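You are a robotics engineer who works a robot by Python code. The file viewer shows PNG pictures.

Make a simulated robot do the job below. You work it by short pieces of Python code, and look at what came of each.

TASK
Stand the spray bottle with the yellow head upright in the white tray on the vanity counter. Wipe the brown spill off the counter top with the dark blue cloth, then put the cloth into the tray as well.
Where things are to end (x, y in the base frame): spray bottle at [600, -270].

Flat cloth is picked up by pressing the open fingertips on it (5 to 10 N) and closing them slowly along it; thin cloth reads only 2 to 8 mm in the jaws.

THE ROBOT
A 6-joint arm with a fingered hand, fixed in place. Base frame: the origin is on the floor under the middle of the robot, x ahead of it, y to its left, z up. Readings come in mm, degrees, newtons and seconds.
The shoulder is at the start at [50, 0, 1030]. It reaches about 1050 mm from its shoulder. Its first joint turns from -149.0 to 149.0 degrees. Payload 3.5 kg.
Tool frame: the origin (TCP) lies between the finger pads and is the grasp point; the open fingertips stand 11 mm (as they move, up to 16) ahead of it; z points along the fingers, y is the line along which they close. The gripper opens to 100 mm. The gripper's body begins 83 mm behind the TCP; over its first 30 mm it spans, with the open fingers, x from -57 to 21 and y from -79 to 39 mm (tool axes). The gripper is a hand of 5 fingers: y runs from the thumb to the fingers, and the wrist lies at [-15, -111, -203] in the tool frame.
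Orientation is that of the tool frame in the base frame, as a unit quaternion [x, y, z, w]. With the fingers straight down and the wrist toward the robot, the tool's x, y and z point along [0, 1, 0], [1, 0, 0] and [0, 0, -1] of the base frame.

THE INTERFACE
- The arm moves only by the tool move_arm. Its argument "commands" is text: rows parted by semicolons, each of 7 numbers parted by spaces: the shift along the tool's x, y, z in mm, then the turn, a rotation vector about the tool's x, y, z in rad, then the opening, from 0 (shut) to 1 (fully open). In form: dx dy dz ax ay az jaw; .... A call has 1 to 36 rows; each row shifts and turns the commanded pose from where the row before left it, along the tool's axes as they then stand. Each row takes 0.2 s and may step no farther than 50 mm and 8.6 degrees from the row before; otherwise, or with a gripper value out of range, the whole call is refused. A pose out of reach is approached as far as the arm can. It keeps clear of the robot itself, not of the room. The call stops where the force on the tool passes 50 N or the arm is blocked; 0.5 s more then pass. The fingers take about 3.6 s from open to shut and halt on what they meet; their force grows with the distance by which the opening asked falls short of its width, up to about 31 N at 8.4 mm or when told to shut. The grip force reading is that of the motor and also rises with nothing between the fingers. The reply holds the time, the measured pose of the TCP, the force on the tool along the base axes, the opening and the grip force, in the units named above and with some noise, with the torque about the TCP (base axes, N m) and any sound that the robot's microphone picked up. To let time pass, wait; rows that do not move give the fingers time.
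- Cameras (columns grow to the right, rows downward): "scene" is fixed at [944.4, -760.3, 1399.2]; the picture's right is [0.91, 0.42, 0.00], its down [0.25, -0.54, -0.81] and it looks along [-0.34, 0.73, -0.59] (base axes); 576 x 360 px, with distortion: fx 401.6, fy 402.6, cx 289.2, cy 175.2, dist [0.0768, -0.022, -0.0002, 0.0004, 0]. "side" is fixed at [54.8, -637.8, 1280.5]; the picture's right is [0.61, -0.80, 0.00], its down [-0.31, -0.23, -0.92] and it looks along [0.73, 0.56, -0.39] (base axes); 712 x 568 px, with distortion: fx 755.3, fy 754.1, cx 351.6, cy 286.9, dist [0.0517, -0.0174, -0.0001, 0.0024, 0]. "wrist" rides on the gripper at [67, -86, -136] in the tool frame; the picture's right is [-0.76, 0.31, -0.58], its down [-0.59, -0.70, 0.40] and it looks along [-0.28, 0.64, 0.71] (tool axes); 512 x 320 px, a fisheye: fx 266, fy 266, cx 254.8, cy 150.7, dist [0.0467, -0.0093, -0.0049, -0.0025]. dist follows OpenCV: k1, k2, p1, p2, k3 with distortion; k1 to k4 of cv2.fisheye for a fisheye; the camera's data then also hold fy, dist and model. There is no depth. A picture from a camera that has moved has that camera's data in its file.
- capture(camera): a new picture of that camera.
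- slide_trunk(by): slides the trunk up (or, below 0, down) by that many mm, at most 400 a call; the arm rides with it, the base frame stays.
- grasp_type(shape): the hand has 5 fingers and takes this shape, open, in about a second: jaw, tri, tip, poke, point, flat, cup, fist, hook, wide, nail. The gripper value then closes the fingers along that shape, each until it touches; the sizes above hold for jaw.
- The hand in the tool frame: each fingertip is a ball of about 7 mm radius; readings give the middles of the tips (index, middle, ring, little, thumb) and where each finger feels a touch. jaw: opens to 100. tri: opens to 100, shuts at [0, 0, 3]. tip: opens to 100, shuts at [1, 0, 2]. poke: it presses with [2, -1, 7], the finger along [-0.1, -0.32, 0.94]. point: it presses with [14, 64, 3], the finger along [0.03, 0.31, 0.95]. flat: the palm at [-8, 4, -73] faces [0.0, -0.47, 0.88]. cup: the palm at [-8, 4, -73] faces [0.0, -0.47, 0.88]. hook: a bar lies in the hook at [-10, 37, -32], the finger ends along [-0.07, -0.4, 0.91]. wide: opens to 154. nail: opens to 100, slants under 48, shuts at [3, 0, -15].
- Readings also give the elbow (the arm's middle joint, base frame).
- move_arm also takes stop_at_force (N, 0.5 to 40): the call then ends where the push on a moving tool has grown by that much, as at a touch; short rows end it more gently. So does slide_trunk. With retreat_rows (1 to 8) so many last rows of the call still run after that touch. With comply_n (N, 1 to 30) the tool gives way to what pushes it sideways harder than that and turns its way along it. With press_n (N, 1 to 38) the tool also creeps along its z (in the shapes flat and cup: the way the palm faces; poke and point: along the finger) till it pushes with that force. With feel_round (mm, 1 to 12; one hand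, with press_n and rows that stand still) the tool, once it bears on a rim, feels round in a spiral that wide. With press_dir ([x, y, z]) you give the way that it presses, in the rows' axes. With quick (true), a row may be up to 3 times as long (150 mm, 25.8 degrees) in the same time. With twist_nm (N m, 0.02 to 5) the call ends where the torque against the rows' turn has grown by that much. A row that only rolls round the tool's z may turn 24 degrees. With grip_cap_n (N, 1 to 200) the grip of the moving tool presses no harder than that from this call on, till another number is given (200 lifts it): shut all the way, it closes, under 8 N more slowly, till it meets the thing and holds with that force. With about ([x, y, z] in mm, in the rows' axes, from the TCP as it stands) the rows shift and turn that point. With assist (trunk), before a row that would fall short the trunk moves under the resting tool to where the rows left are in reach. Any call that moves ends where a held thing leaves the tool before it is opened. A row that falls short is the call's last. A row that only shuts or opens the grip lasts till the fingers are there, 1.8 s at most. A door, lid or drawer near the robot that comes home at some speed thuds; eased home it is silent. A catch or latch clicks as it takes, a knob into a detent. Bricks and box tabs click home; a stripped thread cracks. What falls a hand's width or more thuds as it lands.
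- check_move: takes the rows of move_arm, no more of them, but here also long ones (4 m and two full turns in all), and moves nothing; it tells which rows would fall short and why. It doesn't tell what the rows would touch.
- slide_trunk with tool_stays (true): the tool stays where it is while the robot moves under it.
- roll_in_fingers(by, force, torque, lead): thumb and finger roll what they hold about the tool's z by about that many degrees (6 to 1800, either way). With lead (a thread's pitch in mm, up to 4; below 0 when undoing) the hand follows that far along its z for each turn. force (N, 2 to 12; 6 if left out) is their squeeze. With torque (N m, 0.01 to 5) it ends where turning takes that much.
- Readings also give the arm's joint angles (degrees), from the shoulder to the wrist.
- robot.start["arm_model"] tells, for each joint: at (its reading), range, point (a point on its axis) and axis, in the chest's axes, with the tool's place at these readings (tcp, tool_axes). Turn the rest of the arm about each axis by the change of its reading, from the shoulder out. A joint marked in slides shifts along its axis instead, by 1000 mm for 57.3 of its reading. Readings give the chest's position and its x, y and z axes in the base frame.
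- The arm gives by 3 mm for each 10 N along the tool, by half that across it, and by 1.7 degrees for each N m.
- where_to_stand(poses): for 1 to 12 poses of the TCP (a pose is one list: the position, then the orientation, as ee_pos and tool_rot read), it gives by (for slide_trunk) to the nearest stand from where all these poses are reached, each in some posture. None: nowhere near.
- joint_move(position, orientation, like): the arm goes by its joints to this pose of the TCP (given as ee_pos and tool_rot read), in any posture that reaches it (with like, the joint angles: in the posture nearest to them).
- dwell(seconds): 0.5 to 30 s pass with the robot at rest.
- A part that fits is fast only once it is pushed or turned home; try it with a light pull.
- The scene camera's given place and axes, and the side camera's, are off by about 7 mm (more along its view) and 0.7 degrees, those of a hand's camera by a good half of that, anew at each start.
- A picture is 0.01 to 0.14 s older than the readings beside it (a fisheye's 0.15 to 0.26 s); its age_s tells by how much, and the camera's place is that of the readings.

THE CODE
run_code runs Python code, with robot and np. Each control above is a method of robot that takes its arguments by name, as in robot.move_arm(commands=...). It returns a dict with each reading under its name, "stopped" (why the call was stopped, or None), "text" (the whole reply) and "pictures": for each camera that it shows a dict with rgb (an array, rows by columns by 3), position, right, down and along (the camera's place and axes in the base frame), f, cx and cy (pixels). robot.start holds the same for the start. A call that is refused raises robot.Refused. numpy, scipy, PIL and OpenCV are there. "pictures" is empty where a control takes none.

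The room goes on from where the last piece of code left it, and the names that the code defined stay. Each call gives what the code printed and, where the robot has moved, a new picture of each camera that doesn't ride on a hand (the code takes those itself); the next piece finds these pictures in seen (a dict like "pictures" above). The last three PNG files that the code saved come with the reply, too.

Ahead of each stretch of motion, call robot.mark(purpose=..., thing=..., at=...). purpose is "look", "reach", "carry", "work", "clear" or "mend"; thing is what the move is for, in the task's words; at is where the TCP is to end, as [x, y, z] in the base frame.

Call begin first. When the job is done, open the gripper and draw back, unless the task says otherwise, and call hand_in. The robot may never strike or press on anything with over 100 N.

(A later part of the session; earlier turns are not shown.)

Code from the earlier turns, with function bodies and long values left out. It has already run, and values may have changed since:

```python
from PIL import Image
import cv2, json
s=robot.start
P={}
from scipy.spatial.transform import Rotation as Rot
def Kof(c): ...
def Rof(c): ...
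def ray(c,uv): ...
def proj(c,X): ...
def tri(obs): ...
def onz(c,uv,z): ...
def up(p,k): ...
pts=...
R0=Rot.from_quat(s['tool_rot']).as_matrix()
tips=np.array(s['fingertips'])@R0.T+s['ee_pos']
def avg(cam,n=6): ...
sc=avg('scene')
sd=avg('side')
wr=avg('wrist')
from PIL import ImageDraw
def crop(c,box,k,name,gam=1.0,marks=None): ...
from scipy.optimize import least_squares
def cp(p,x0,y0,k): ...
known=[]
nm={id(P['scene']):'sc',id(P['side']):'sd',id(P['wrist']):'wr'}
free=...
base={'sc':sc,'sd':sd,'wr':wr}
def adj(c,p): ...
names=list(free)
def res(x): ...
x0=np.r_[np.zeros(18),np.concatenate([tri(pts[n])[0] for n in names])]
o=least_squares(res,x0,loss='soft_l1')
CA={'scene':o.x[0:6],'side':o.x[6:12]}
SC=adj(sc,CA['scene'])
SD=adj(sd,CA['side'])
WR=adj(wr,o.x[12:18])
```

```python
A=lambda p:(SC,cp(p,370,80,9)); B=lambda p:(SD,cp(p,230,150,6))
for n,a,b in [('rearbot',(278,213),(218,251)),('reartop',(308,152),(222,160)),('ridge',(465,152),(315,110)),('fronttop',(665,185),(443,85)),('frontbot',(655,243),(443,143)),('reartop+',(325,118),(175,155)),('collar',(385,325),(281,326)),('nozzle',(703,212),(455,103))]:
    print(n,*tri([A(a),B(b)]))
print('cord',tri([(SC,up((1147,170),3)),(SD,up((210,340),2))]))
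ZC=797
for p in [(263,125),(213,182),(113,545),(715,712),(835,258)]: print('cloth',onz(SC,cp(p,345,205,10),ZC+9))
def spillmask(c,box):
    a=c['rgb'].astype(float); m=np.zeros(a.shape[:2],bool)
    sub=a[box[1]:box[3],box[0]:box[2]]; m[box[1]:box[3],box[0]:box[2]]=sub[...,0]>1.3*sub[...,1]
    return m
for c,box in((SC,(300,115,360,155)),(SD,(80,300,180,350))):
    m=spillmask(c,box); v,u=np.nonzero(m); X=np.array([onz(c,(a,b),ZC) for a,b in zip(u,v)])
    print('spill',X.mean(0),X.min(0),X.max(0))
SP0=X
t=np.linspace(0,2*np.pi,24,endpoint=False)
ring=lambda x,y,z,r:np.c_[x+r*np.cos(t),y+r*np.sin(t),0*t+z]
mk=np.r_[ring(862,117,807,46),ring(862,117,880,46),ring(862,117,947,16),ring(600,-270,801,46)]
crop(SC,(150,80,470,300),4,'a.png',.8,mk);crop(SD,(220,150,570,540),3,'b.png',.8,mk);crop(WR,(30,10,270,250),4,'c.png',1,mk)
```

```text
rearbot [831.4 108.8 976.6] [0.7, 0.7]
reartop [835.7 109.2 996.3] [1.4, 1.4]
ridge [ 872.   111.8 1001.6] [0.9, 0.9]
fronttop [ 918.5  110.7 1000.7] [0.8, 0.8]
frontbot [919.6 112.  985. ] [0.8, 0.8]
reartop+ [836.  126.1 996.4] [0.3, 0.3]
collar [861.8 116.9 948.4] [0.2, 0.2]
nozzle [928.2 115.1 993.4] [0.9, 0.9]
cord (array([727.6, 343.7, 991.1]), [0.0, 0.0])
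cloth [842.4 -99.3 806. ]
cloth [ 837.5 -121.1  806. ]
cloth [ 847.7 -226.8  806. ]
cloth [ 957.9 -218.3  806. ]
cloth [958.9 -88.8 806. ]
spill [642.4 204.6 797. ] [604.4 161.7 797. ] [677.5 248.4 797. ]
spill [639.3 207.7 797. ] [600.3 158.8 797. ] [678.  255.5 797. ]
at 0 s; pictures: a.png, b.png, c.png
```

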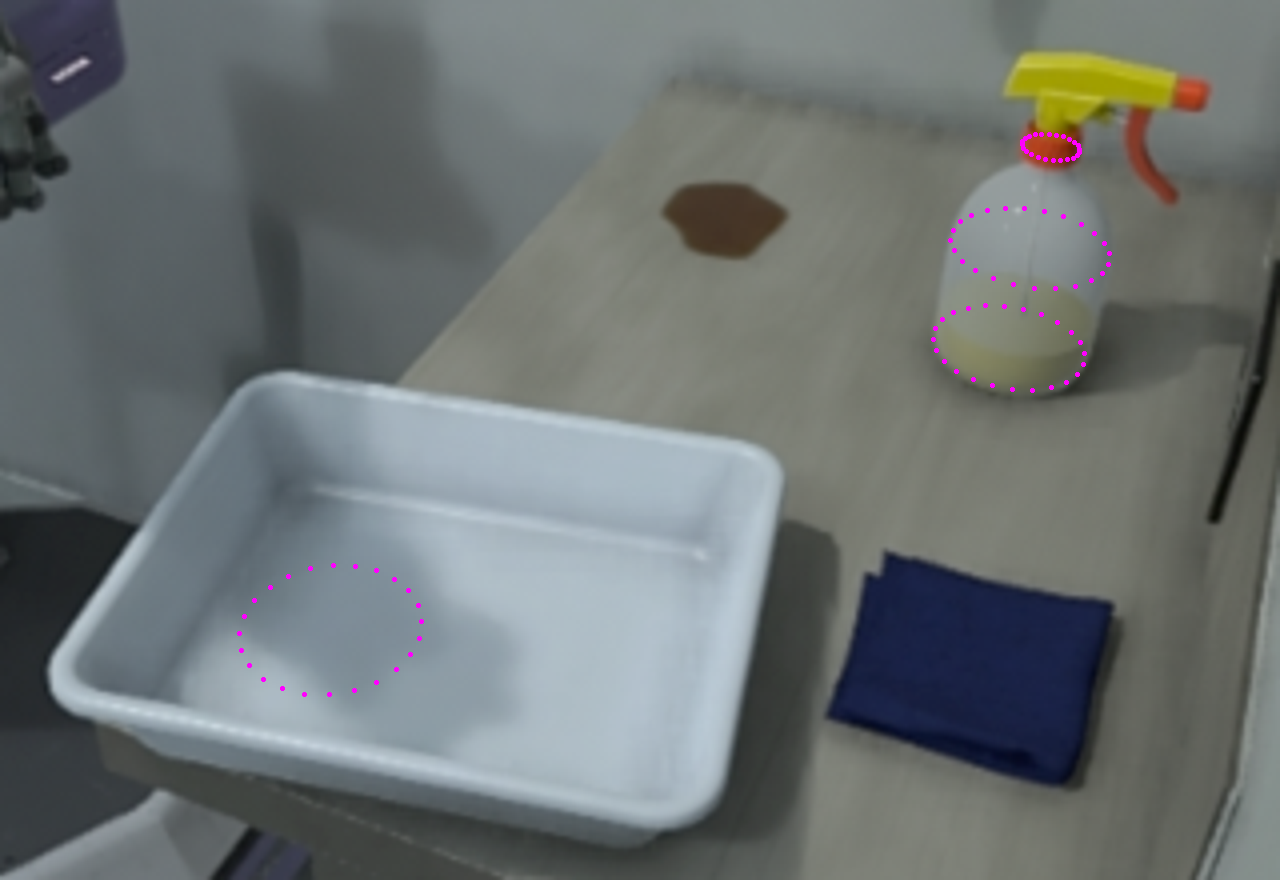

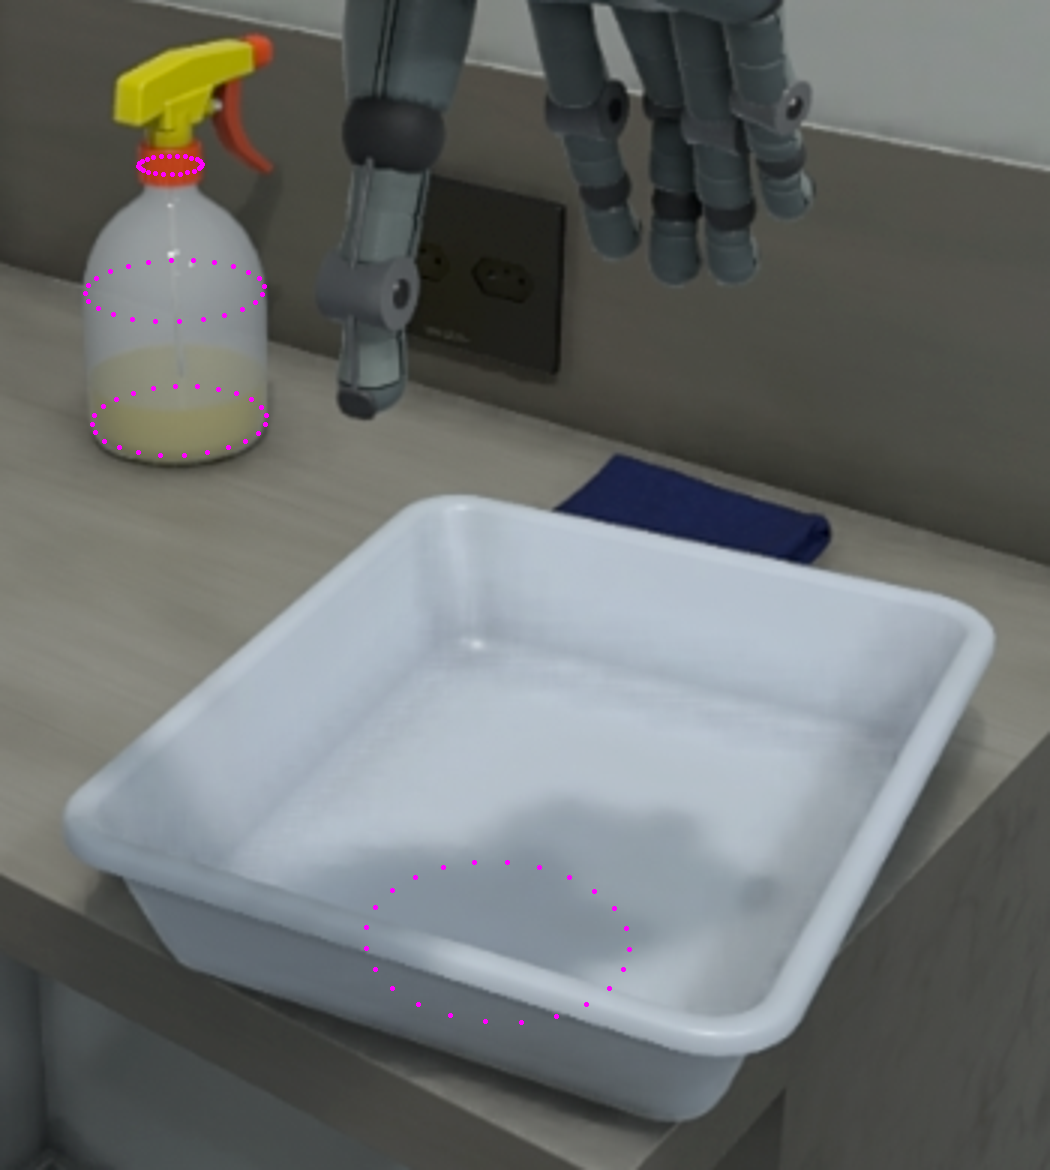

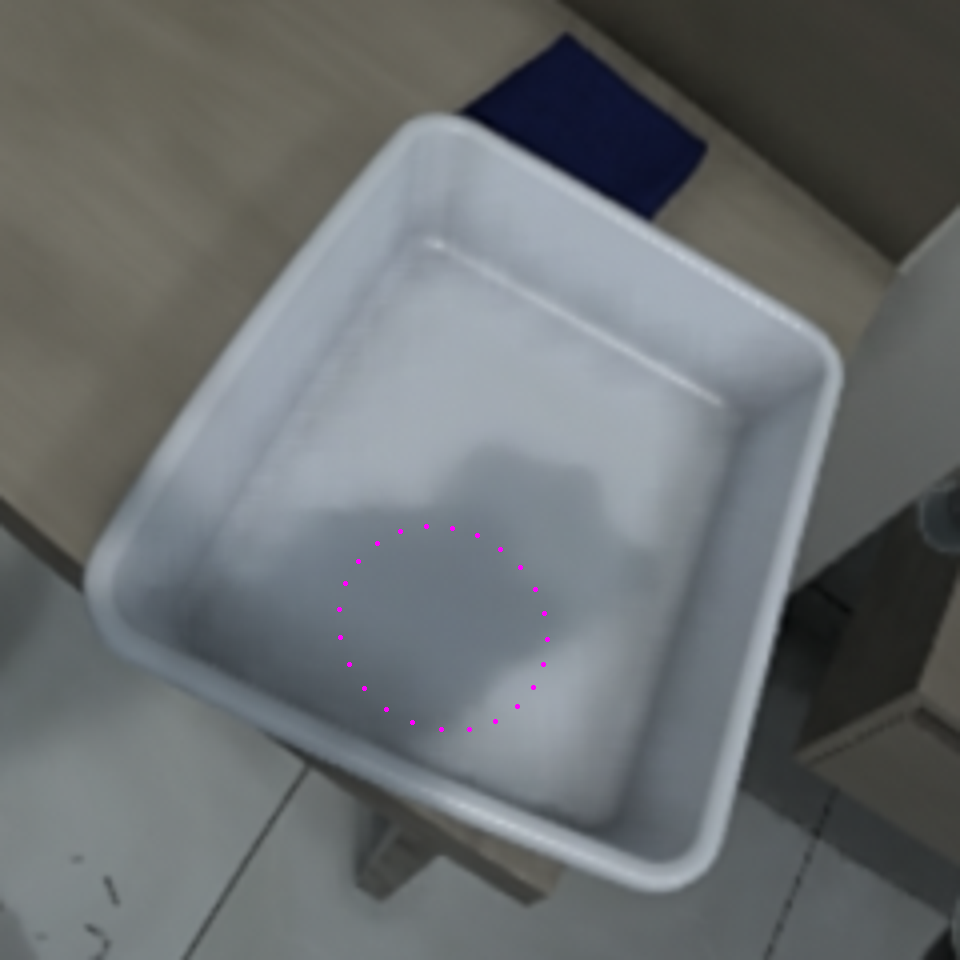

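```python
from scipy.spatial.transform import Slerp
from scipy.interpolate import CubicSpline, PchipInterpolator
RD=np.array([[0,1,0],[1,0,0],[0,0,-1.]]).T
def Rz(a): return Rot.from_euler('z',a,degrees=True).as_matrix()
def Ry(a): return Rot.from_euler('y',a,degrees=True).as_matrix()
def Rx(a): return Rot.from_euler('x',a,degrees=True).as_matrix()
last=s
def pose(r=None):
    r=r or last
    return np.array(r['ee_pos'],float),Rot.from_quat(r['tool_rot']).as_matrix()
def rows(p,R,seq):
    out=[]
    for q,Q,j in seq:
        d=R.T@(np.array(q)-p); w=Rot.from_matrix(R.T@Q).as_rotvec()
        assert np.linalg.norm(d)<=50 and np.degrees(np.linalg.norm(w))<=8.6,(d,np.degrees(w))
        out.append('%.2f %.2f %.2f %.4f %.4f %.4f %.3f'%(*d,*w,j)); p,R=np.array(q,float),Q
    return '; '.join(out)
def ease(n,a=.3):
    t=(np.arange(n)+.5)/n; v=np.minimum(1,np.minimum(t,1-t)/a); v=np.sin(v*np.pi/2)
    return np.cumsum(v)/v.sum()
def bez(C,u):
    C=[np.array(c,float) for c in C]
    while len(C)>1: C=[a+(b-a)*u for a,b in zip(C[:-1],C[1:])]
    return C[0]
def path(C,Ra,Rb,ja,jb,n,rs=(0,1),a=.3):
    U=np.linspace(0,1,400); X=np.array([bez(C,u) for u in U]); L=np.r_[0,np.cumsum(np.linalg.norm(np.diff(X,axis=0),axis=1))]
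    sl=Slerp([0,1],Rot.from_matrix([Ra,Rb])); out=[]
    for e in ease(n,a):
        u=np.interp(e*L[-1],L,U); f=float(np.clip((e-rs[0])/(rs[1]-rs[0]),0,1))
        out.append((bez(C,u),sl(f).as_matrix(),ja+(jb-ja)*min(e,1)))
    return out
def go(seq,start=None,**kw):
    global last
    p,R=start or pose()
    last=robot.move_arm(commands=rows(p,R,seq),**kw); print(last['text']); return last
RG=Ry(-15)@Rz(90)@RD; print(np.round(RG,2).tolist())
G=np.array([859,117,987.]); PRE=G-55*RG[:,2]
p,R=pose()
seq1=path([p,[700,-80,1100],PRE-45*RG[:,2]+[-15,-25,0],PRE],R,RG,1,.55,20,rs=(0,.95))
print(robot.check_move(commands=rows(p,R,seq1+path([PRE,G],RG,RG,.55,.55,5)))['text'])
for yaw in (-30,-60,-90,-110):
    RP=Rz(yaw)@RG
    print(yaw,robot.where_to_stand(poses=[list(G)+list(Rot.from_matrix(RG).as_quat()),[600,-270,990]+list(Rot.from_matrix(RP).as_quat()),[600,-270,1090]+list(Rot.from_matrix(RP).as_quat())])['text'], np.linalg.norm(np.array([550,-270,-40])+RP@[-15,-111,-203]))
```

```text
[[-0.97, 0.0, 0.26], [0.0, 1.0, 0.0], [-0.26, 0.0, -0.97]]
would fall short: row 11, 12, 13, 14, 15, 16, 17, 18 (row 11: the arm would meet the robot's body; short by 19.0 mm and 3.0 degrees; another posture of the arm reaches the last pose; with assist the robot looks for a place from which the rows are in reach)
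fingertips at the last pose, as now bent (base frame): [[853.0, 172.0, 984.0], [870.0, 174.0, 985.0], [886.0, 174.0, 993.0], [895.0, 170.0, 1017.0], [859.0, 59.0, 983.0]]
-30 by: 100.0 599.2450796144059
-60 by: 100.0 547.9625469423632
-90 by: 100.0 521.6416750948353
-110 by: 100.0 523.9540373427768
at 0 s; pictures: scene, side
```

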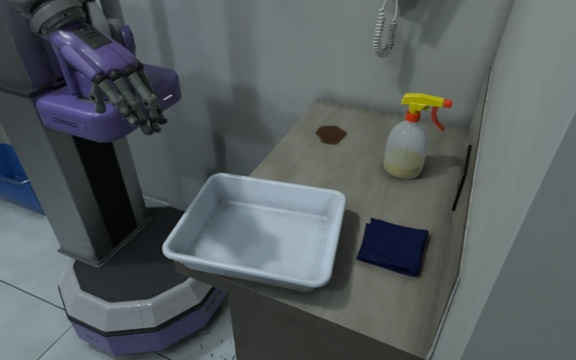

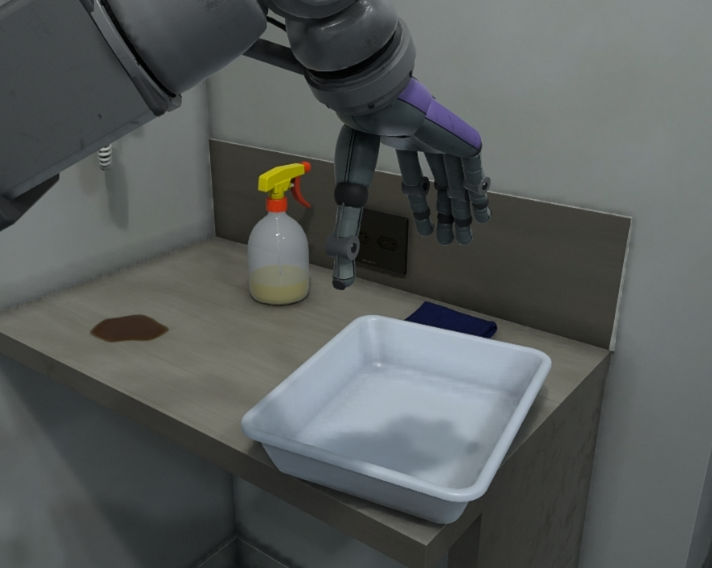

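```python
AM=s['arm_model']
def fk(q,h=1030.4):
    T=np.eye(4)
    for i in range(7):
        d=q[i]-AM['at'][i]; ax=np.array(AM['axis'][i]); pt=np.array(AM['point'][i]); M=np.eye(4)
        if not ax.any(): continue
        if AM['slides'][i]: M[:3,3]=ax*d*1000/57.3
        else:
            M[:3,:3]=Rot.from_rotvec(ax*np.radians(d)).as_matrix(); M[:3,3]=pt-M[:3,:3]@pt
        T=T@M
    return T[:3,:3]@AM['tcp']+T[:3,3]+[0,0,h],T[:3,:3]@np.array(AM['tool_axes']).T
def ik(p,R,q0=None,h=1030.4):
    q0=np.array(q0 if q0 is not None else last['joint angles'],float)
    def f(q):
        a,b=fk(q,h);return np.r_[a-p,300*Rot.from_matrix(b.T@R).as_rotvec(),q[2]]
    return least_squares(f,q0).x
q=None
for i,(a,b,j) in enumerate(seq1):
    q=ik(a,b,q)
    if i%2==0 or i>16: print(i+1,a,q)
for tl in (15,20,25,30):
    RG=Ry(-tl)@Rz(90)@RD;PRE=G-50*RG[:,2]
    seq=path([p,[700,-80,1070],PRE-35*RG[:,2]+[-15,-25,0],PRE],R,RG,1,.55,20,rs=(0,1))
    print(tl,ik(PRE,RG),ik(G+[0,0,85],RG),robot.check_move(commands=rows(p,R,seq+path([PRE,G],RG,RG,.55,.55,4)+path([G,G+[0,0,85]],RG,RG,.55,.55,4)))['text'].split('\n')[0])
```

```text
1 [ 490.5 -342.7 1089.8] [ 47.5 118.2  -0.    4.2  26.8 -91.3 -41.2]
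3 [ 513.9 -313.3 1090.9] [ 43.9 118.1   0.    4.2  27.9 -91.2 -43.6]
5 [ 554.1 -262.1 1092.1] [ 37.6 117.7   0.    4.6  29.6 -90.8 -47.9]
7 [ 600.5 -202.5 1092.7] [ 30.4 116.7   0.    5.6  31.3 -90.4 -53.3]
9 [ 646.7 -142.3 1092. ] [ 23.4 115.4  -0.    7.   32.9 -90.  -59.3]
11 [ 692.5  -81.9 1089.6] [ 17.  113.7  -0.    8.9  34.3 -89.9 -65.9]
13 [ 738.   -21.3 1084.8] [ 11.1 111.8  -0.   11.2  35.6 -90.3 -73. ]
15 [ 782.9   38.7 1075.9] [  5.8 109.6   0.   13.9  36.6 -91.  -80.8]
17 [ 821.2   89.2 1061.1] [  1.7 107.4   0.   16.4  37.2 -91.9 -88. ]
18 [ 834.5  105.7 1052. ] [  0.4 106.5  -0.   17.1  37.1 -91.4 -89.4]
19 [ 842.3  114.6 1043.7] [ -0.2 105.7  -0.   17.4  36.9 -90.5 -89.4]
20 [ 844.8  117.  1040.1] [ -0.4 105.4  -0.   17.5  36.9 -90.1 -89.4]
15 [ -0.4 105.1   0.   17.5  36.9 -89.8 -89.6] [ -0.4 107.3  -0.   18.8  36.9 -91.6 -88.3] would fall short: row 13, 14, 15, 16, 17, 18, 19, 20, 27, 28 (row 13: the arm would meet the robot's body; short by 33.0 mm and 5.0 degrees; the last pose is in reach with the trunk moved by 50.0 mm; with assist the robot looks for a place from which the rows are in reach)
20 [ -0.4 105.1  -0.   16.2  37.  -85.9 -92.6] [ -0.4 107.4  -0.   17.8  36.9 -87.7 -91.2] every row is in reach
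25 [ -0.4 105.   -0.   15.   37.3 -81.8 -95.7] [ -0.4 107.4  -0.   16.8  37.1 -83.7 -94.2] every row is in reach
30 [ -0.5 104.7   0.   13.7  37.8 -77.6 -99. ] [ -0.4 107.3   0.   15.8  37.5 -79.6 -97.4] every row is in reach
at 0 s; pictures: scene, side
```

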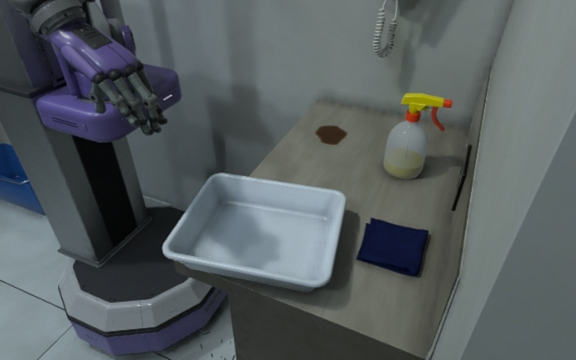

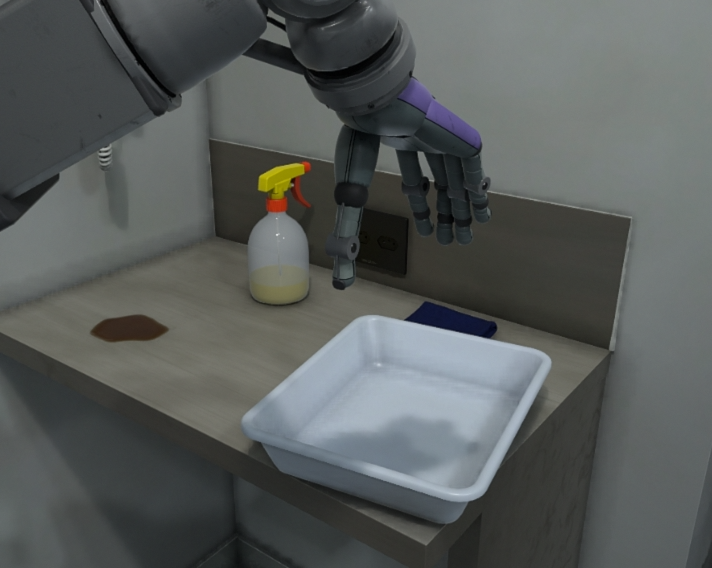

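```python
RG=Ry(-22)@Rz(90)@RD; G=np.array([859,117,986.]); PRE=G-52*RG[:,2]
def lrows(p,R,seq):
    out=[]
    for q,Q,j in seq:
        d=R.T@(np.array(q)-p); w=Rot.from_matrix(R.T@Q).as_rotvec()
        out.append('%.2f %.2f %.2f %.4f %.4f %.4f %.3f'%(*d,*w,j)); p,R=np.array(q,float),Q
    return '; '.join(out)
RP=Rz(-90)@RG
plan=[(PRE,RG,.5),(G,RG,.5),(G+[0,0,40],RG,.5),([790,10,1085],Rz(-28)@RG,.5),([600,-270,1075],RP,.5),([600,-270,990],RP,.5),([600,-250,1045],RP,.5),
([900,-160,930],RD,.8),([900,-160,815],RD,.8),([900,-150,920],RD,0),([800,50,920],Rz(30)@RD,0),([640,270,830],Rz(70)@RD,0),([640,140,815],Rz(70)@RD,0),([600,200,815],Rz(70)@RD,0),([680,60,960],Rz(20)@RD,0),([725,-245,950],Rz(-65)@RD,0),([725,-245,850],Rz(-65)@RD,0)]
q=None
for a,b,j in plan:
    q=ik(np.array(a),b,q); print(a,q,'wrist',np.array(a)+b@[-15,-111,-203])
print(robot.check_move(commands=lrows(p,R,plan))['text'])
```

```text
[ 839.5  117.  1034.2] [ -0.4 105.1  -0.   15.7  37.1 -84.3 -93.8] wrist [ 777.4    6.  1228.1]
[859. 117. 986.] [ -0.4 101.3   0.   16.2  37.4 -81.2 -96.2] wrist [ 796.9    6.  1179.8]
[ 859.  117. 1026.] [ -0.4 104.2   0.   16.7  37.1 -83.5 -94.4] wrist [ 796.9    6.  1219.8]
[790, 10, 1085] [  5.3 111.3   0.   11.6  26.7 -78.2 -72.4] wrist [ 683.   -58.8 1278.8]
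[600, -270, 1075] [ 25.4 116.1  -0.    3.5  -0.8 -73.9 -32.9] wrist [ 489.  -207.9 1268.8]
[600, -270, 990] [ 25.4 107.5  -0.    1.7  -0.8 -65.3 -32.7] wrist [ 489.  -207.9 1183.8]
[600, -250, 1045] [ 23.2 113.5  -0.    2.3  -2.3 -71.4 -30.7] wrist [ 489.  -187.9 1238.8]
[900, -160, 930] [ 13.3  97.6   0.   16.4   9.1 -61.7 -15. ] wrist [ 789. -175. 1133.]
[900, -160, 815] [ 13.3  89.   -0.   16.   10.  -53.2 -16.7] wrist [ 789. -175. 1018.]
[900, -150, 920] [ 12.6  96.9   0.   16.2   8.6 -60.9 -14.3] wrist [ 789. -165. 1123.]
[800, 50, 920] [  1.6  97.9  -0.   10.8  20.1 -66.6 -34.5] wrist [ 711.4  -18.5 1123. ]
[640, 270, 830] [-15.8  90.2  -0.    6.2  31.4 -69.6 -59.9] wrist [ 616.1  160.6 1033. ]
[640, 140, 815] [ -3.1  88.7  -0.    5.   34.9 -75.3 -72. ] wrist [ 616.1   30.6 1018. ]
[600, 200, 815] [ -9.7  88.6  -0.    3.1  33.5 -71.5 -66.3] wrist [ 576.1   90.6 1018. ]
[680, 60, 960] [ -0.8 104.   -0.    3.8  12.2 -69.  -20. ] wrist [ 580.8    7.9 1163. ]
[725, -245, 950] [ 13.8 100.9  -0.    9.4 -28.7 -77.4  51.7] wrist [ 664.5 -150.7 1153. ]
[725, -245, 850] [ 13.8  92.   -0.    8.8 -30.  -69.6  56.2] wrist [ 664.5 -150.7 1053. ]
every row is in reach
fingertips at the last pose, as now bent (base frame): [[753.0, -293.0, 850.0], [738.0, -302.0, 846.0], [723.0, -309.0, 850.0], [708.0, -312.0, 871.0], [700.0, -193.0, 847.0]]
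at 0 s; pictures: scene, side
```

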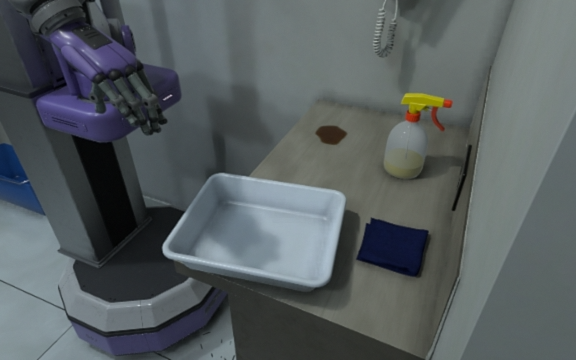

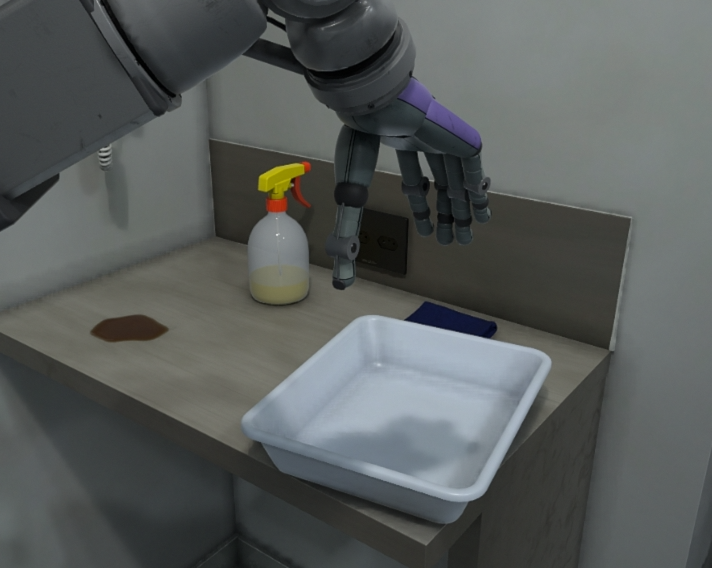

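```python
p,R=pose()
seq=path([p,[700,-80,1075],PRE-35*RG[:,2]+[-15,-25,0],PRE],R,RG,1,.5,20,rs=(0,1))
ck=robot.check_move(commands=rows(p,R,seq))['text'];print(ck)
assert ck.startswith('every')
robot.mark(purpose='reach',thing='spray bottle with the yellow head',at=G.tolist())
go(seq)
# wrist camera correction kept in the tool frame
WC=(R0.T@o.x[12:15],R0.T@o.x[15:18])
def cams(n=3):
    a=adj(avg('scene',n),CA['scene']);b=adj(avg('side',n),CA['side']);Rt=pose()[1]
    return a,b,adj(avg('wrist',n),np.r_[Rt@WC[0],Rt@WC[1]])
def tipsb(r=None):
    r=r or last;p,R=pose(r);return np.array(r['fingertips'])@R.T+p
S1,D1,W1=cams()
head=np.array([[831.4,108.8,976.6],[835.7,109.2,996.3],[872,111.8,1001.6],[918.5,110.7,1000.7],[919.6,112,985],[836,126.1,996.4],[861.8,116.9,948.4],[928.2,115.1,993.4],[934.4,113.8,929]])
mk=np.r_[head,tipsb()]
crop(S1,(350,30,480,190),6,'a.png',.8,mk);crop(D1,(200,80,360,320),4,'b.png',.8,mk);crop(W1,(130,60,370,300),4,'c.png',.8,mk)
```

```text
every row is in reach
fingertips at the last pose, as now bent (base frame): [[834.0, 172.0, 1031.0], [851.0, 174.0, 1033.0], [865.0, 174.0, 1043.0], [871.0, 170.0, 1068.0], [840.0, 59.0, 1030.0]]
clock: 5.1
ee_pos: [841.1, 115.7, 1031.6]
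tool_rot: [0.001, 0.982, -0.002, 0.189]
contact_force: [0.6, 0.4, 0.5]
ft_torque: [0.04, 0.01, 0.03]
width: 51.1
grasp_force: 0.0
shape: jaw
fingertips: [[6.4, 32.3, 3.7], [-11.4, 32.9, 3.5], [-26.8, 32.9, 0.4], [-42.2, 35.0, -13.3], [0.1, -32.9, 3.0]]
joint angles: [-0.4, 105.2, 0.0, 15.7, 36.8, -84.3, -93.7]
elbow: [681.1, 3.2, 1199.3]
joints allow a turn about the tool's z of: [210.0, -30.0]
trunk travel left (down, up): [-525.0, 185.0]
chest position: [0.9, 1.4, 1029.0]
chest axes: [[1.0, 0.0, -0.0011], [0.0, 1.0, -0.0007], [0.0011, 0.0007, 1.0]]
at 5 s; pictures: scene, side, a.png, b.png, c.png
```

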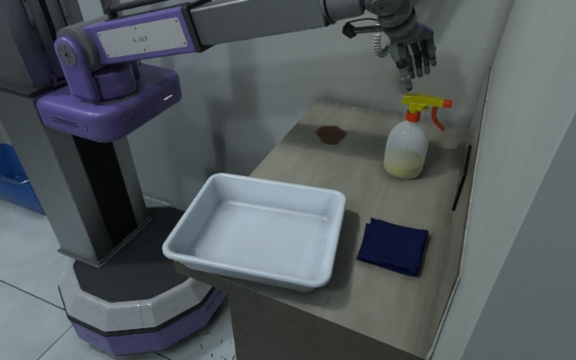

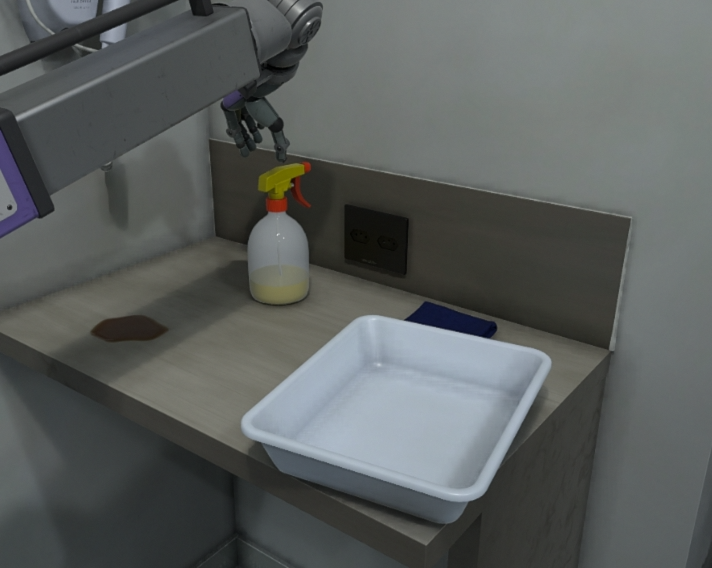

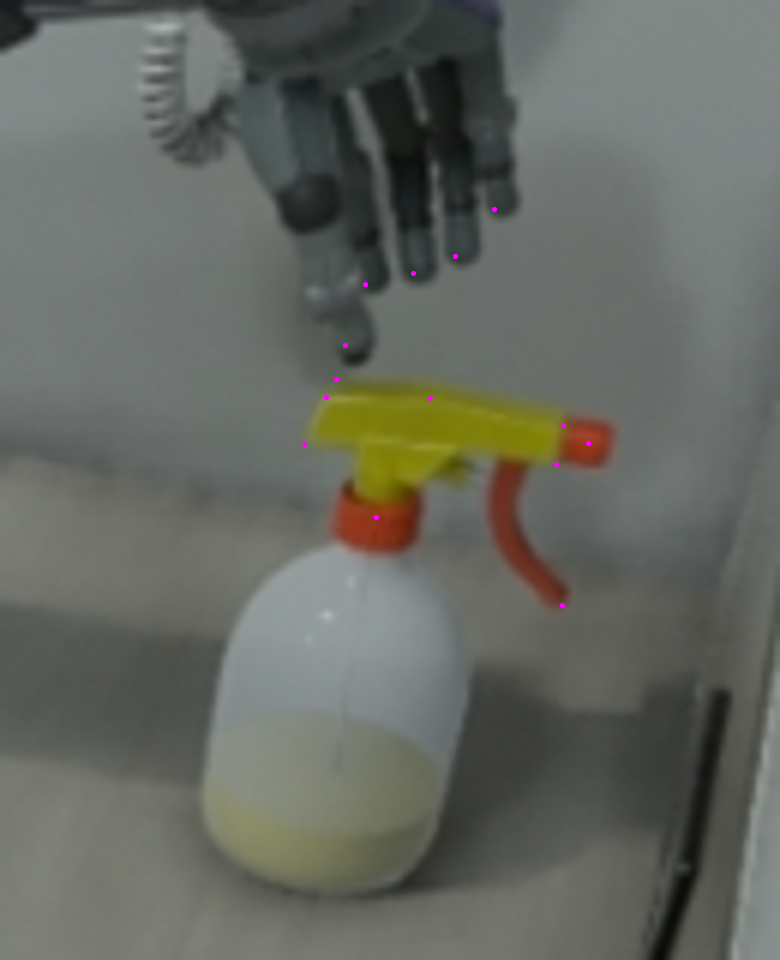

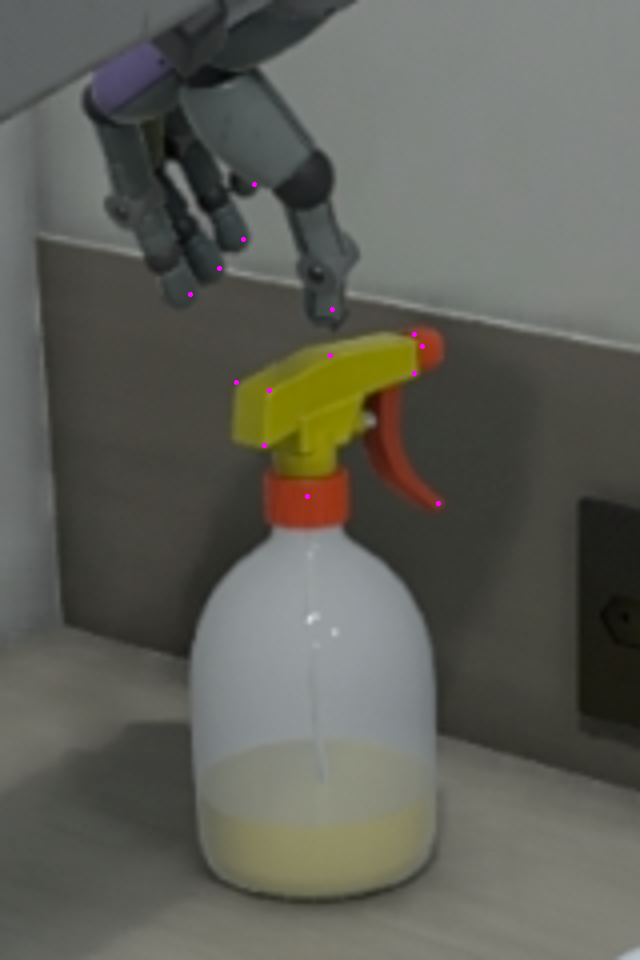

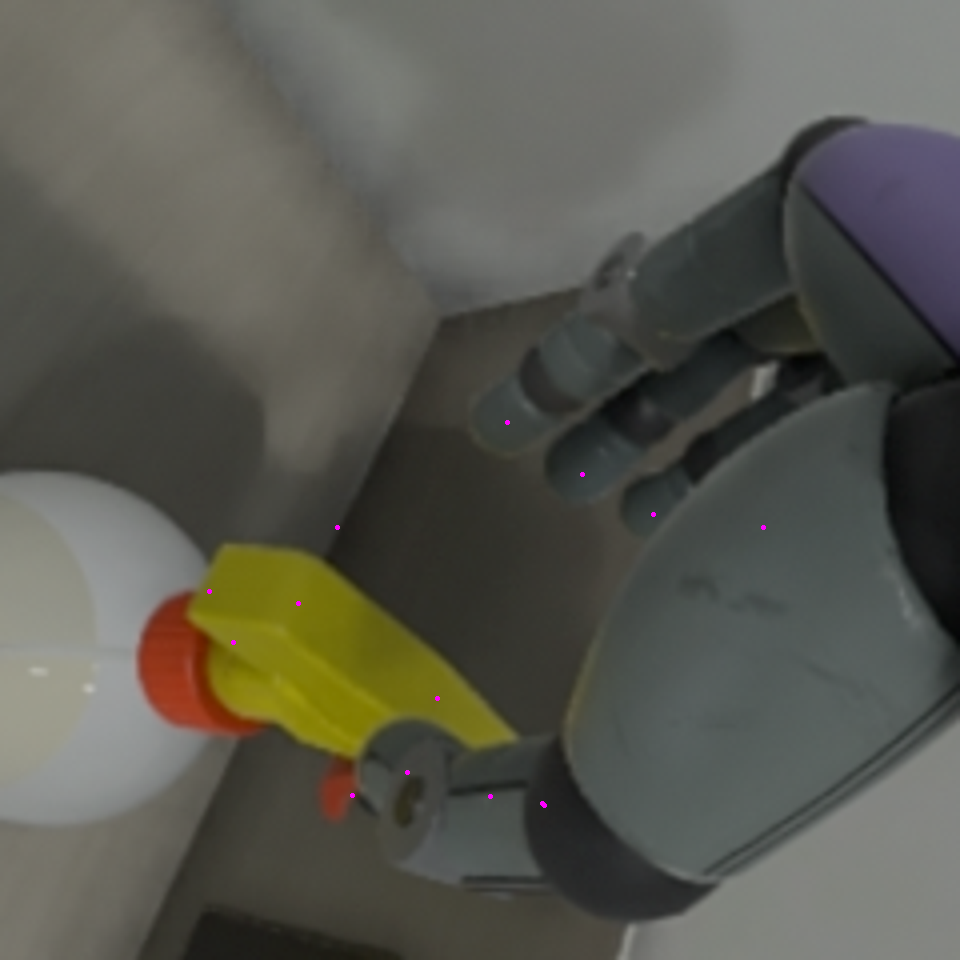

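```python
T1=tipsb()
for i,p_ in enumerate([(372,274),(419,265),(462,248),(501,200),(351,338)]): known.append(('sc',T1[i],cp(p_,350,30,6),.8))
for i,p_ in zip([0,1,2,4],[(180,288),(208,264),(232,235),(324,305)]): known.append(('sd',T1[i],cp(p_,200,80,4),1))
R1=pose()[1]; w1=avg('wrist',1)
for n,a,b,w in [('rearbot',(278,213),(218,251),(187,616)),('reartop',(308,152),(222,160),(282,626)),('reartop+',(325,118),(175,155),(313,553))]:
    free[n]=[('sc',A(a)[1],.8),('sd',B(b)[1],.8),('w1',cp(w,130,60,4),1)]
free['collar'].append(('w1',cp((207,663),130,60,4),1.5))
free['splashTopL'].append(('w1',cp((768,375),130,60,4),30))
free['splashBotL'].append(('w1',cp((441,318),130,60,4),1))
names=list(free)
def res(x):
    cams_={n:adj(base[n],x[6*i:6*i+6]) for i,n in enumerate(base)}
    cams_['w1']=adj(w1,np.r_[R1@R0.T@x[12:15],R1@R0.T@x[15:18]])
    r=[]
    for i,n in enumerate(base):
        f=.55 if n=='wr' else 1
        r+=list(x[6*i:6*i+3]/(5*f))+list(x[6*i+3:6*i+6]/(.5*f))
    X={n:x[18+3*i:21+3*i] for i,n in enumerate(names)}
    for n,p,uv,sg in known: r+=list((proj(cams_[n],p)[0]-uv)/sg)
    for n in names:
        for cn,uv,sg in free[n]: r+=list((proj(cams_[cn],X[n])[0]-uv)/sg)
    z=[X[n][2] for n in('spill','splashBotR','splashBotL','cornerNR')]
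    r+=list((np.array(z)-np.mean(z))/.7)
    r+=[(X['splashTopL'][2]-X['splashTopR'][2])/1]
    r+=list((X['splashTopL']-X['splashBotL'])[:2]/2)+list((X['splashTopR']-X['splashBotR'])[:2]/2)
    return np.array(r)
o2=least_squares(res,np.r_[o.x,head[0],head[1],head[5]],loss='soft_l1')
print(o2.cost,np.round(o2.x[:18].reshape(3,6),2).tolist())
for i,n in enumerate(names):print(n,o2.x[18+3*i:21+3*i])
CA={'scene':o2.x[0:6],'side':o2.x[6:12]};WC=(R0.T@o2.x[12:15],R0.T@o2.x[15:18])
SC=adj(sc,CA['scene']);SD=adj(sd,CA['side']);WR=adj(wr,o2.x[12:18])
crop(W1,(0,0,512,320),3,'c.png',.8)
```

```text
17.19657158740697 [[1.64, 3.57, -10.9, -0.24, -0.17, -0.25], [0.17, 3.39, 1.25, -0.57, 0.22, -0.34], [4.08, -0.77, -1.62, 0.05, 0.0, -0.35]]
nozzle [927.3 108.6 992.6]
collar [860.1 110.3 947.4]
trigtip [932.2 107.1 929.1]
spill [642.  201.9 798.2]
clothFarL [ 955.4 -100.8  812.2]
clothFarR [ 956.7 -216.8  808.6]
splashTopR [1000.3 -366.3  985.1]
splashBotR [ 996.7 -366.4  798.1]
splashTopL [996.1 395.6 984.8]
splashBotL [995.1 396.  798.1]
cornerNR [ 526.9 -366.8  798. ]
trayFL [ 776.7 -119.6  859.2]
trayFR [ 821.2 -347.7  857.5]
trayNL [ 502.2 -169.1  859.1]
trayNR [ 543.2 -397.7  857.8]
rearbot [830.4 102.7 976.2]
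reartop [834.6 103.9 996.8]
reartop+ [834.5 119.4 996. ]
at 5 s; pictures: c.png
```

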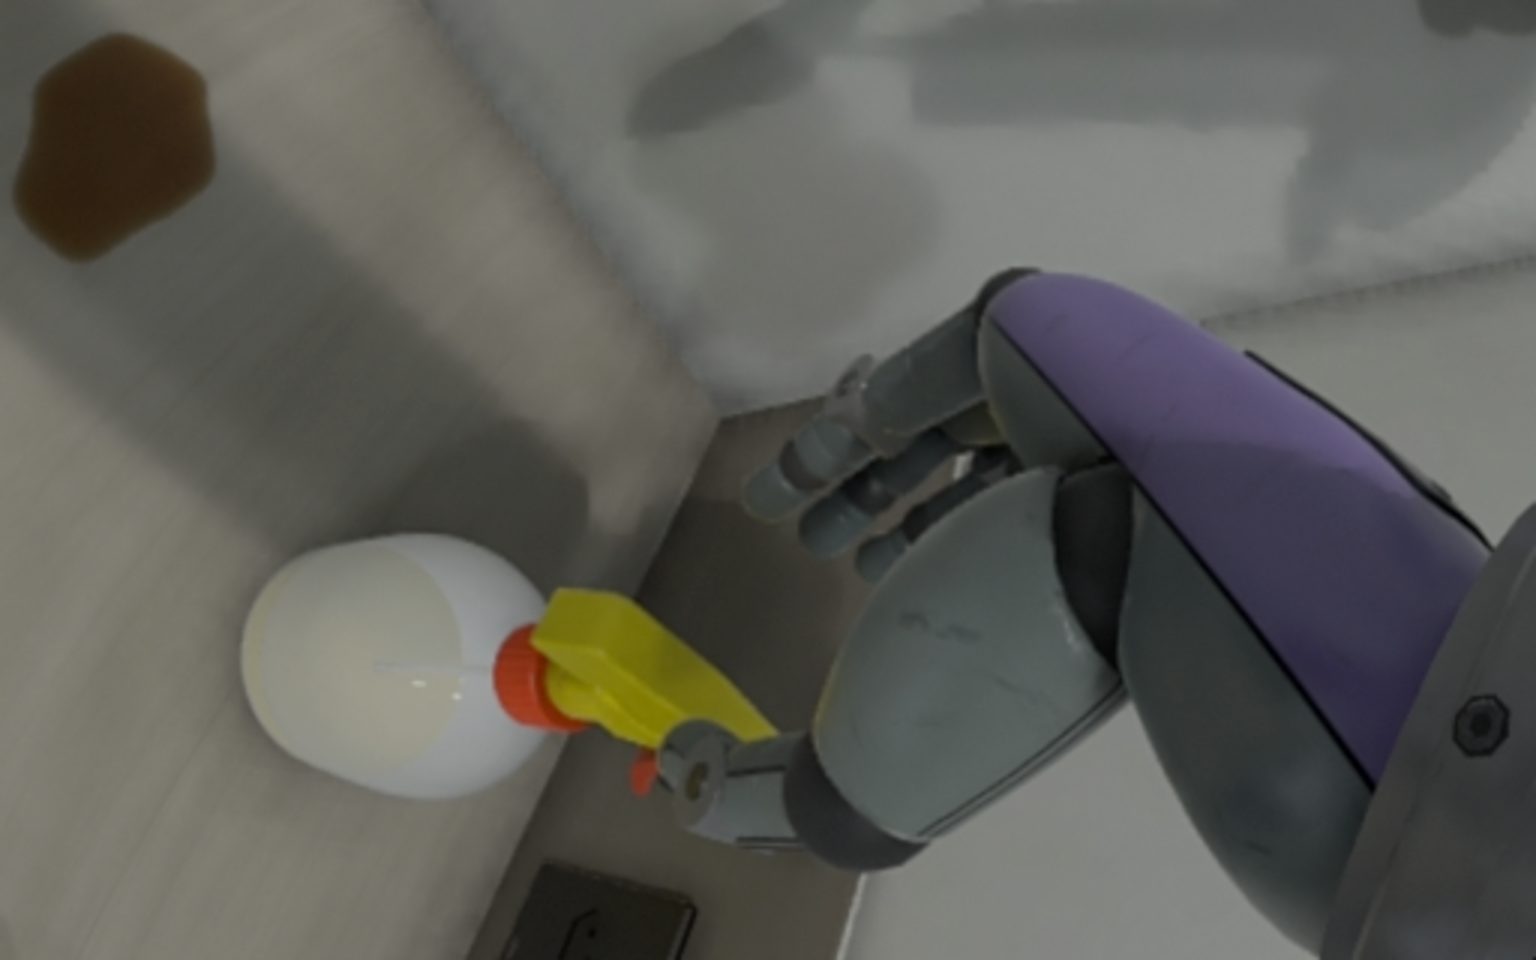

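```python
W1c=adj(w1,np.r_[R1@WC[0],R1@WC[1]])
G=np.array([858,110.5,987.]); RG2=Rz(-2)@RG
p,R=pose()
robot.mark(purpose='reach',thing='spray bottle with the yellow head',at=G.tolist())
seq=path([p,G],R,RG2,.5,.36,5)+[(G,RG2,.2),(G,RG2,0),(G,RG2,0),(G,RG2,0)]
go(seq,grip_cap_n=25)
S1,D1,W1=cams()
mk=tipsb()
crop(S1,(350,30,480,190),6,'a.png',.8,mk);crop(D1,(200,80,360,320),4,'b.png',.8,mk);crop(W1,(130,60,370,300),4,'c.png',.8,mk)
```

```text
clock: 8.5
ee_pos: [858.1, 111.1, 988.5]
tool_rot: [0.018, 0.981, -0.004, 0.191]
contact_force: [-0.1, 0.2, 1.4]
mean force: [0.18, 0.18, 0.06]
ft_torque: [0.05, 0.0, -0.02]
width: 14.4
grasp_force: 25.0
shape: jaw
fingertips: [[7.1, 16.2, 4.0], [-11.3, 13.8, 2.7], [-26.6, 11.2, 0.6], [-42.2, 10.8, -11.1], [1.7, -15.2, 2.5]]
touch: [[7.0, 11.8, 5.5], [-9.6, 9.8, 6.4], [-27.0, 6.1, 0.4], -, [1.3, -10.0, 1.4]]
joint angles: [-0.1, 101.7, 0.0, 15.8, 36.7, -80.4, -94.6]
elbow: [691.6, 0.9, 1163.4]
joints allow a turn about the tool's z of: [200.0, -30.0]
trunk travel left (down, up): [-525.0, 185.0]
chest position: [1.0, 1.4, 1029.0]
chest axes: [[1.0, 0.0, -0.0012], [0.0, 1.0, -0.0007], [0.0012, 0.0007, 1.0]]
at 9 s; pictures: scene, side, a.png, b.png, c.png
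```

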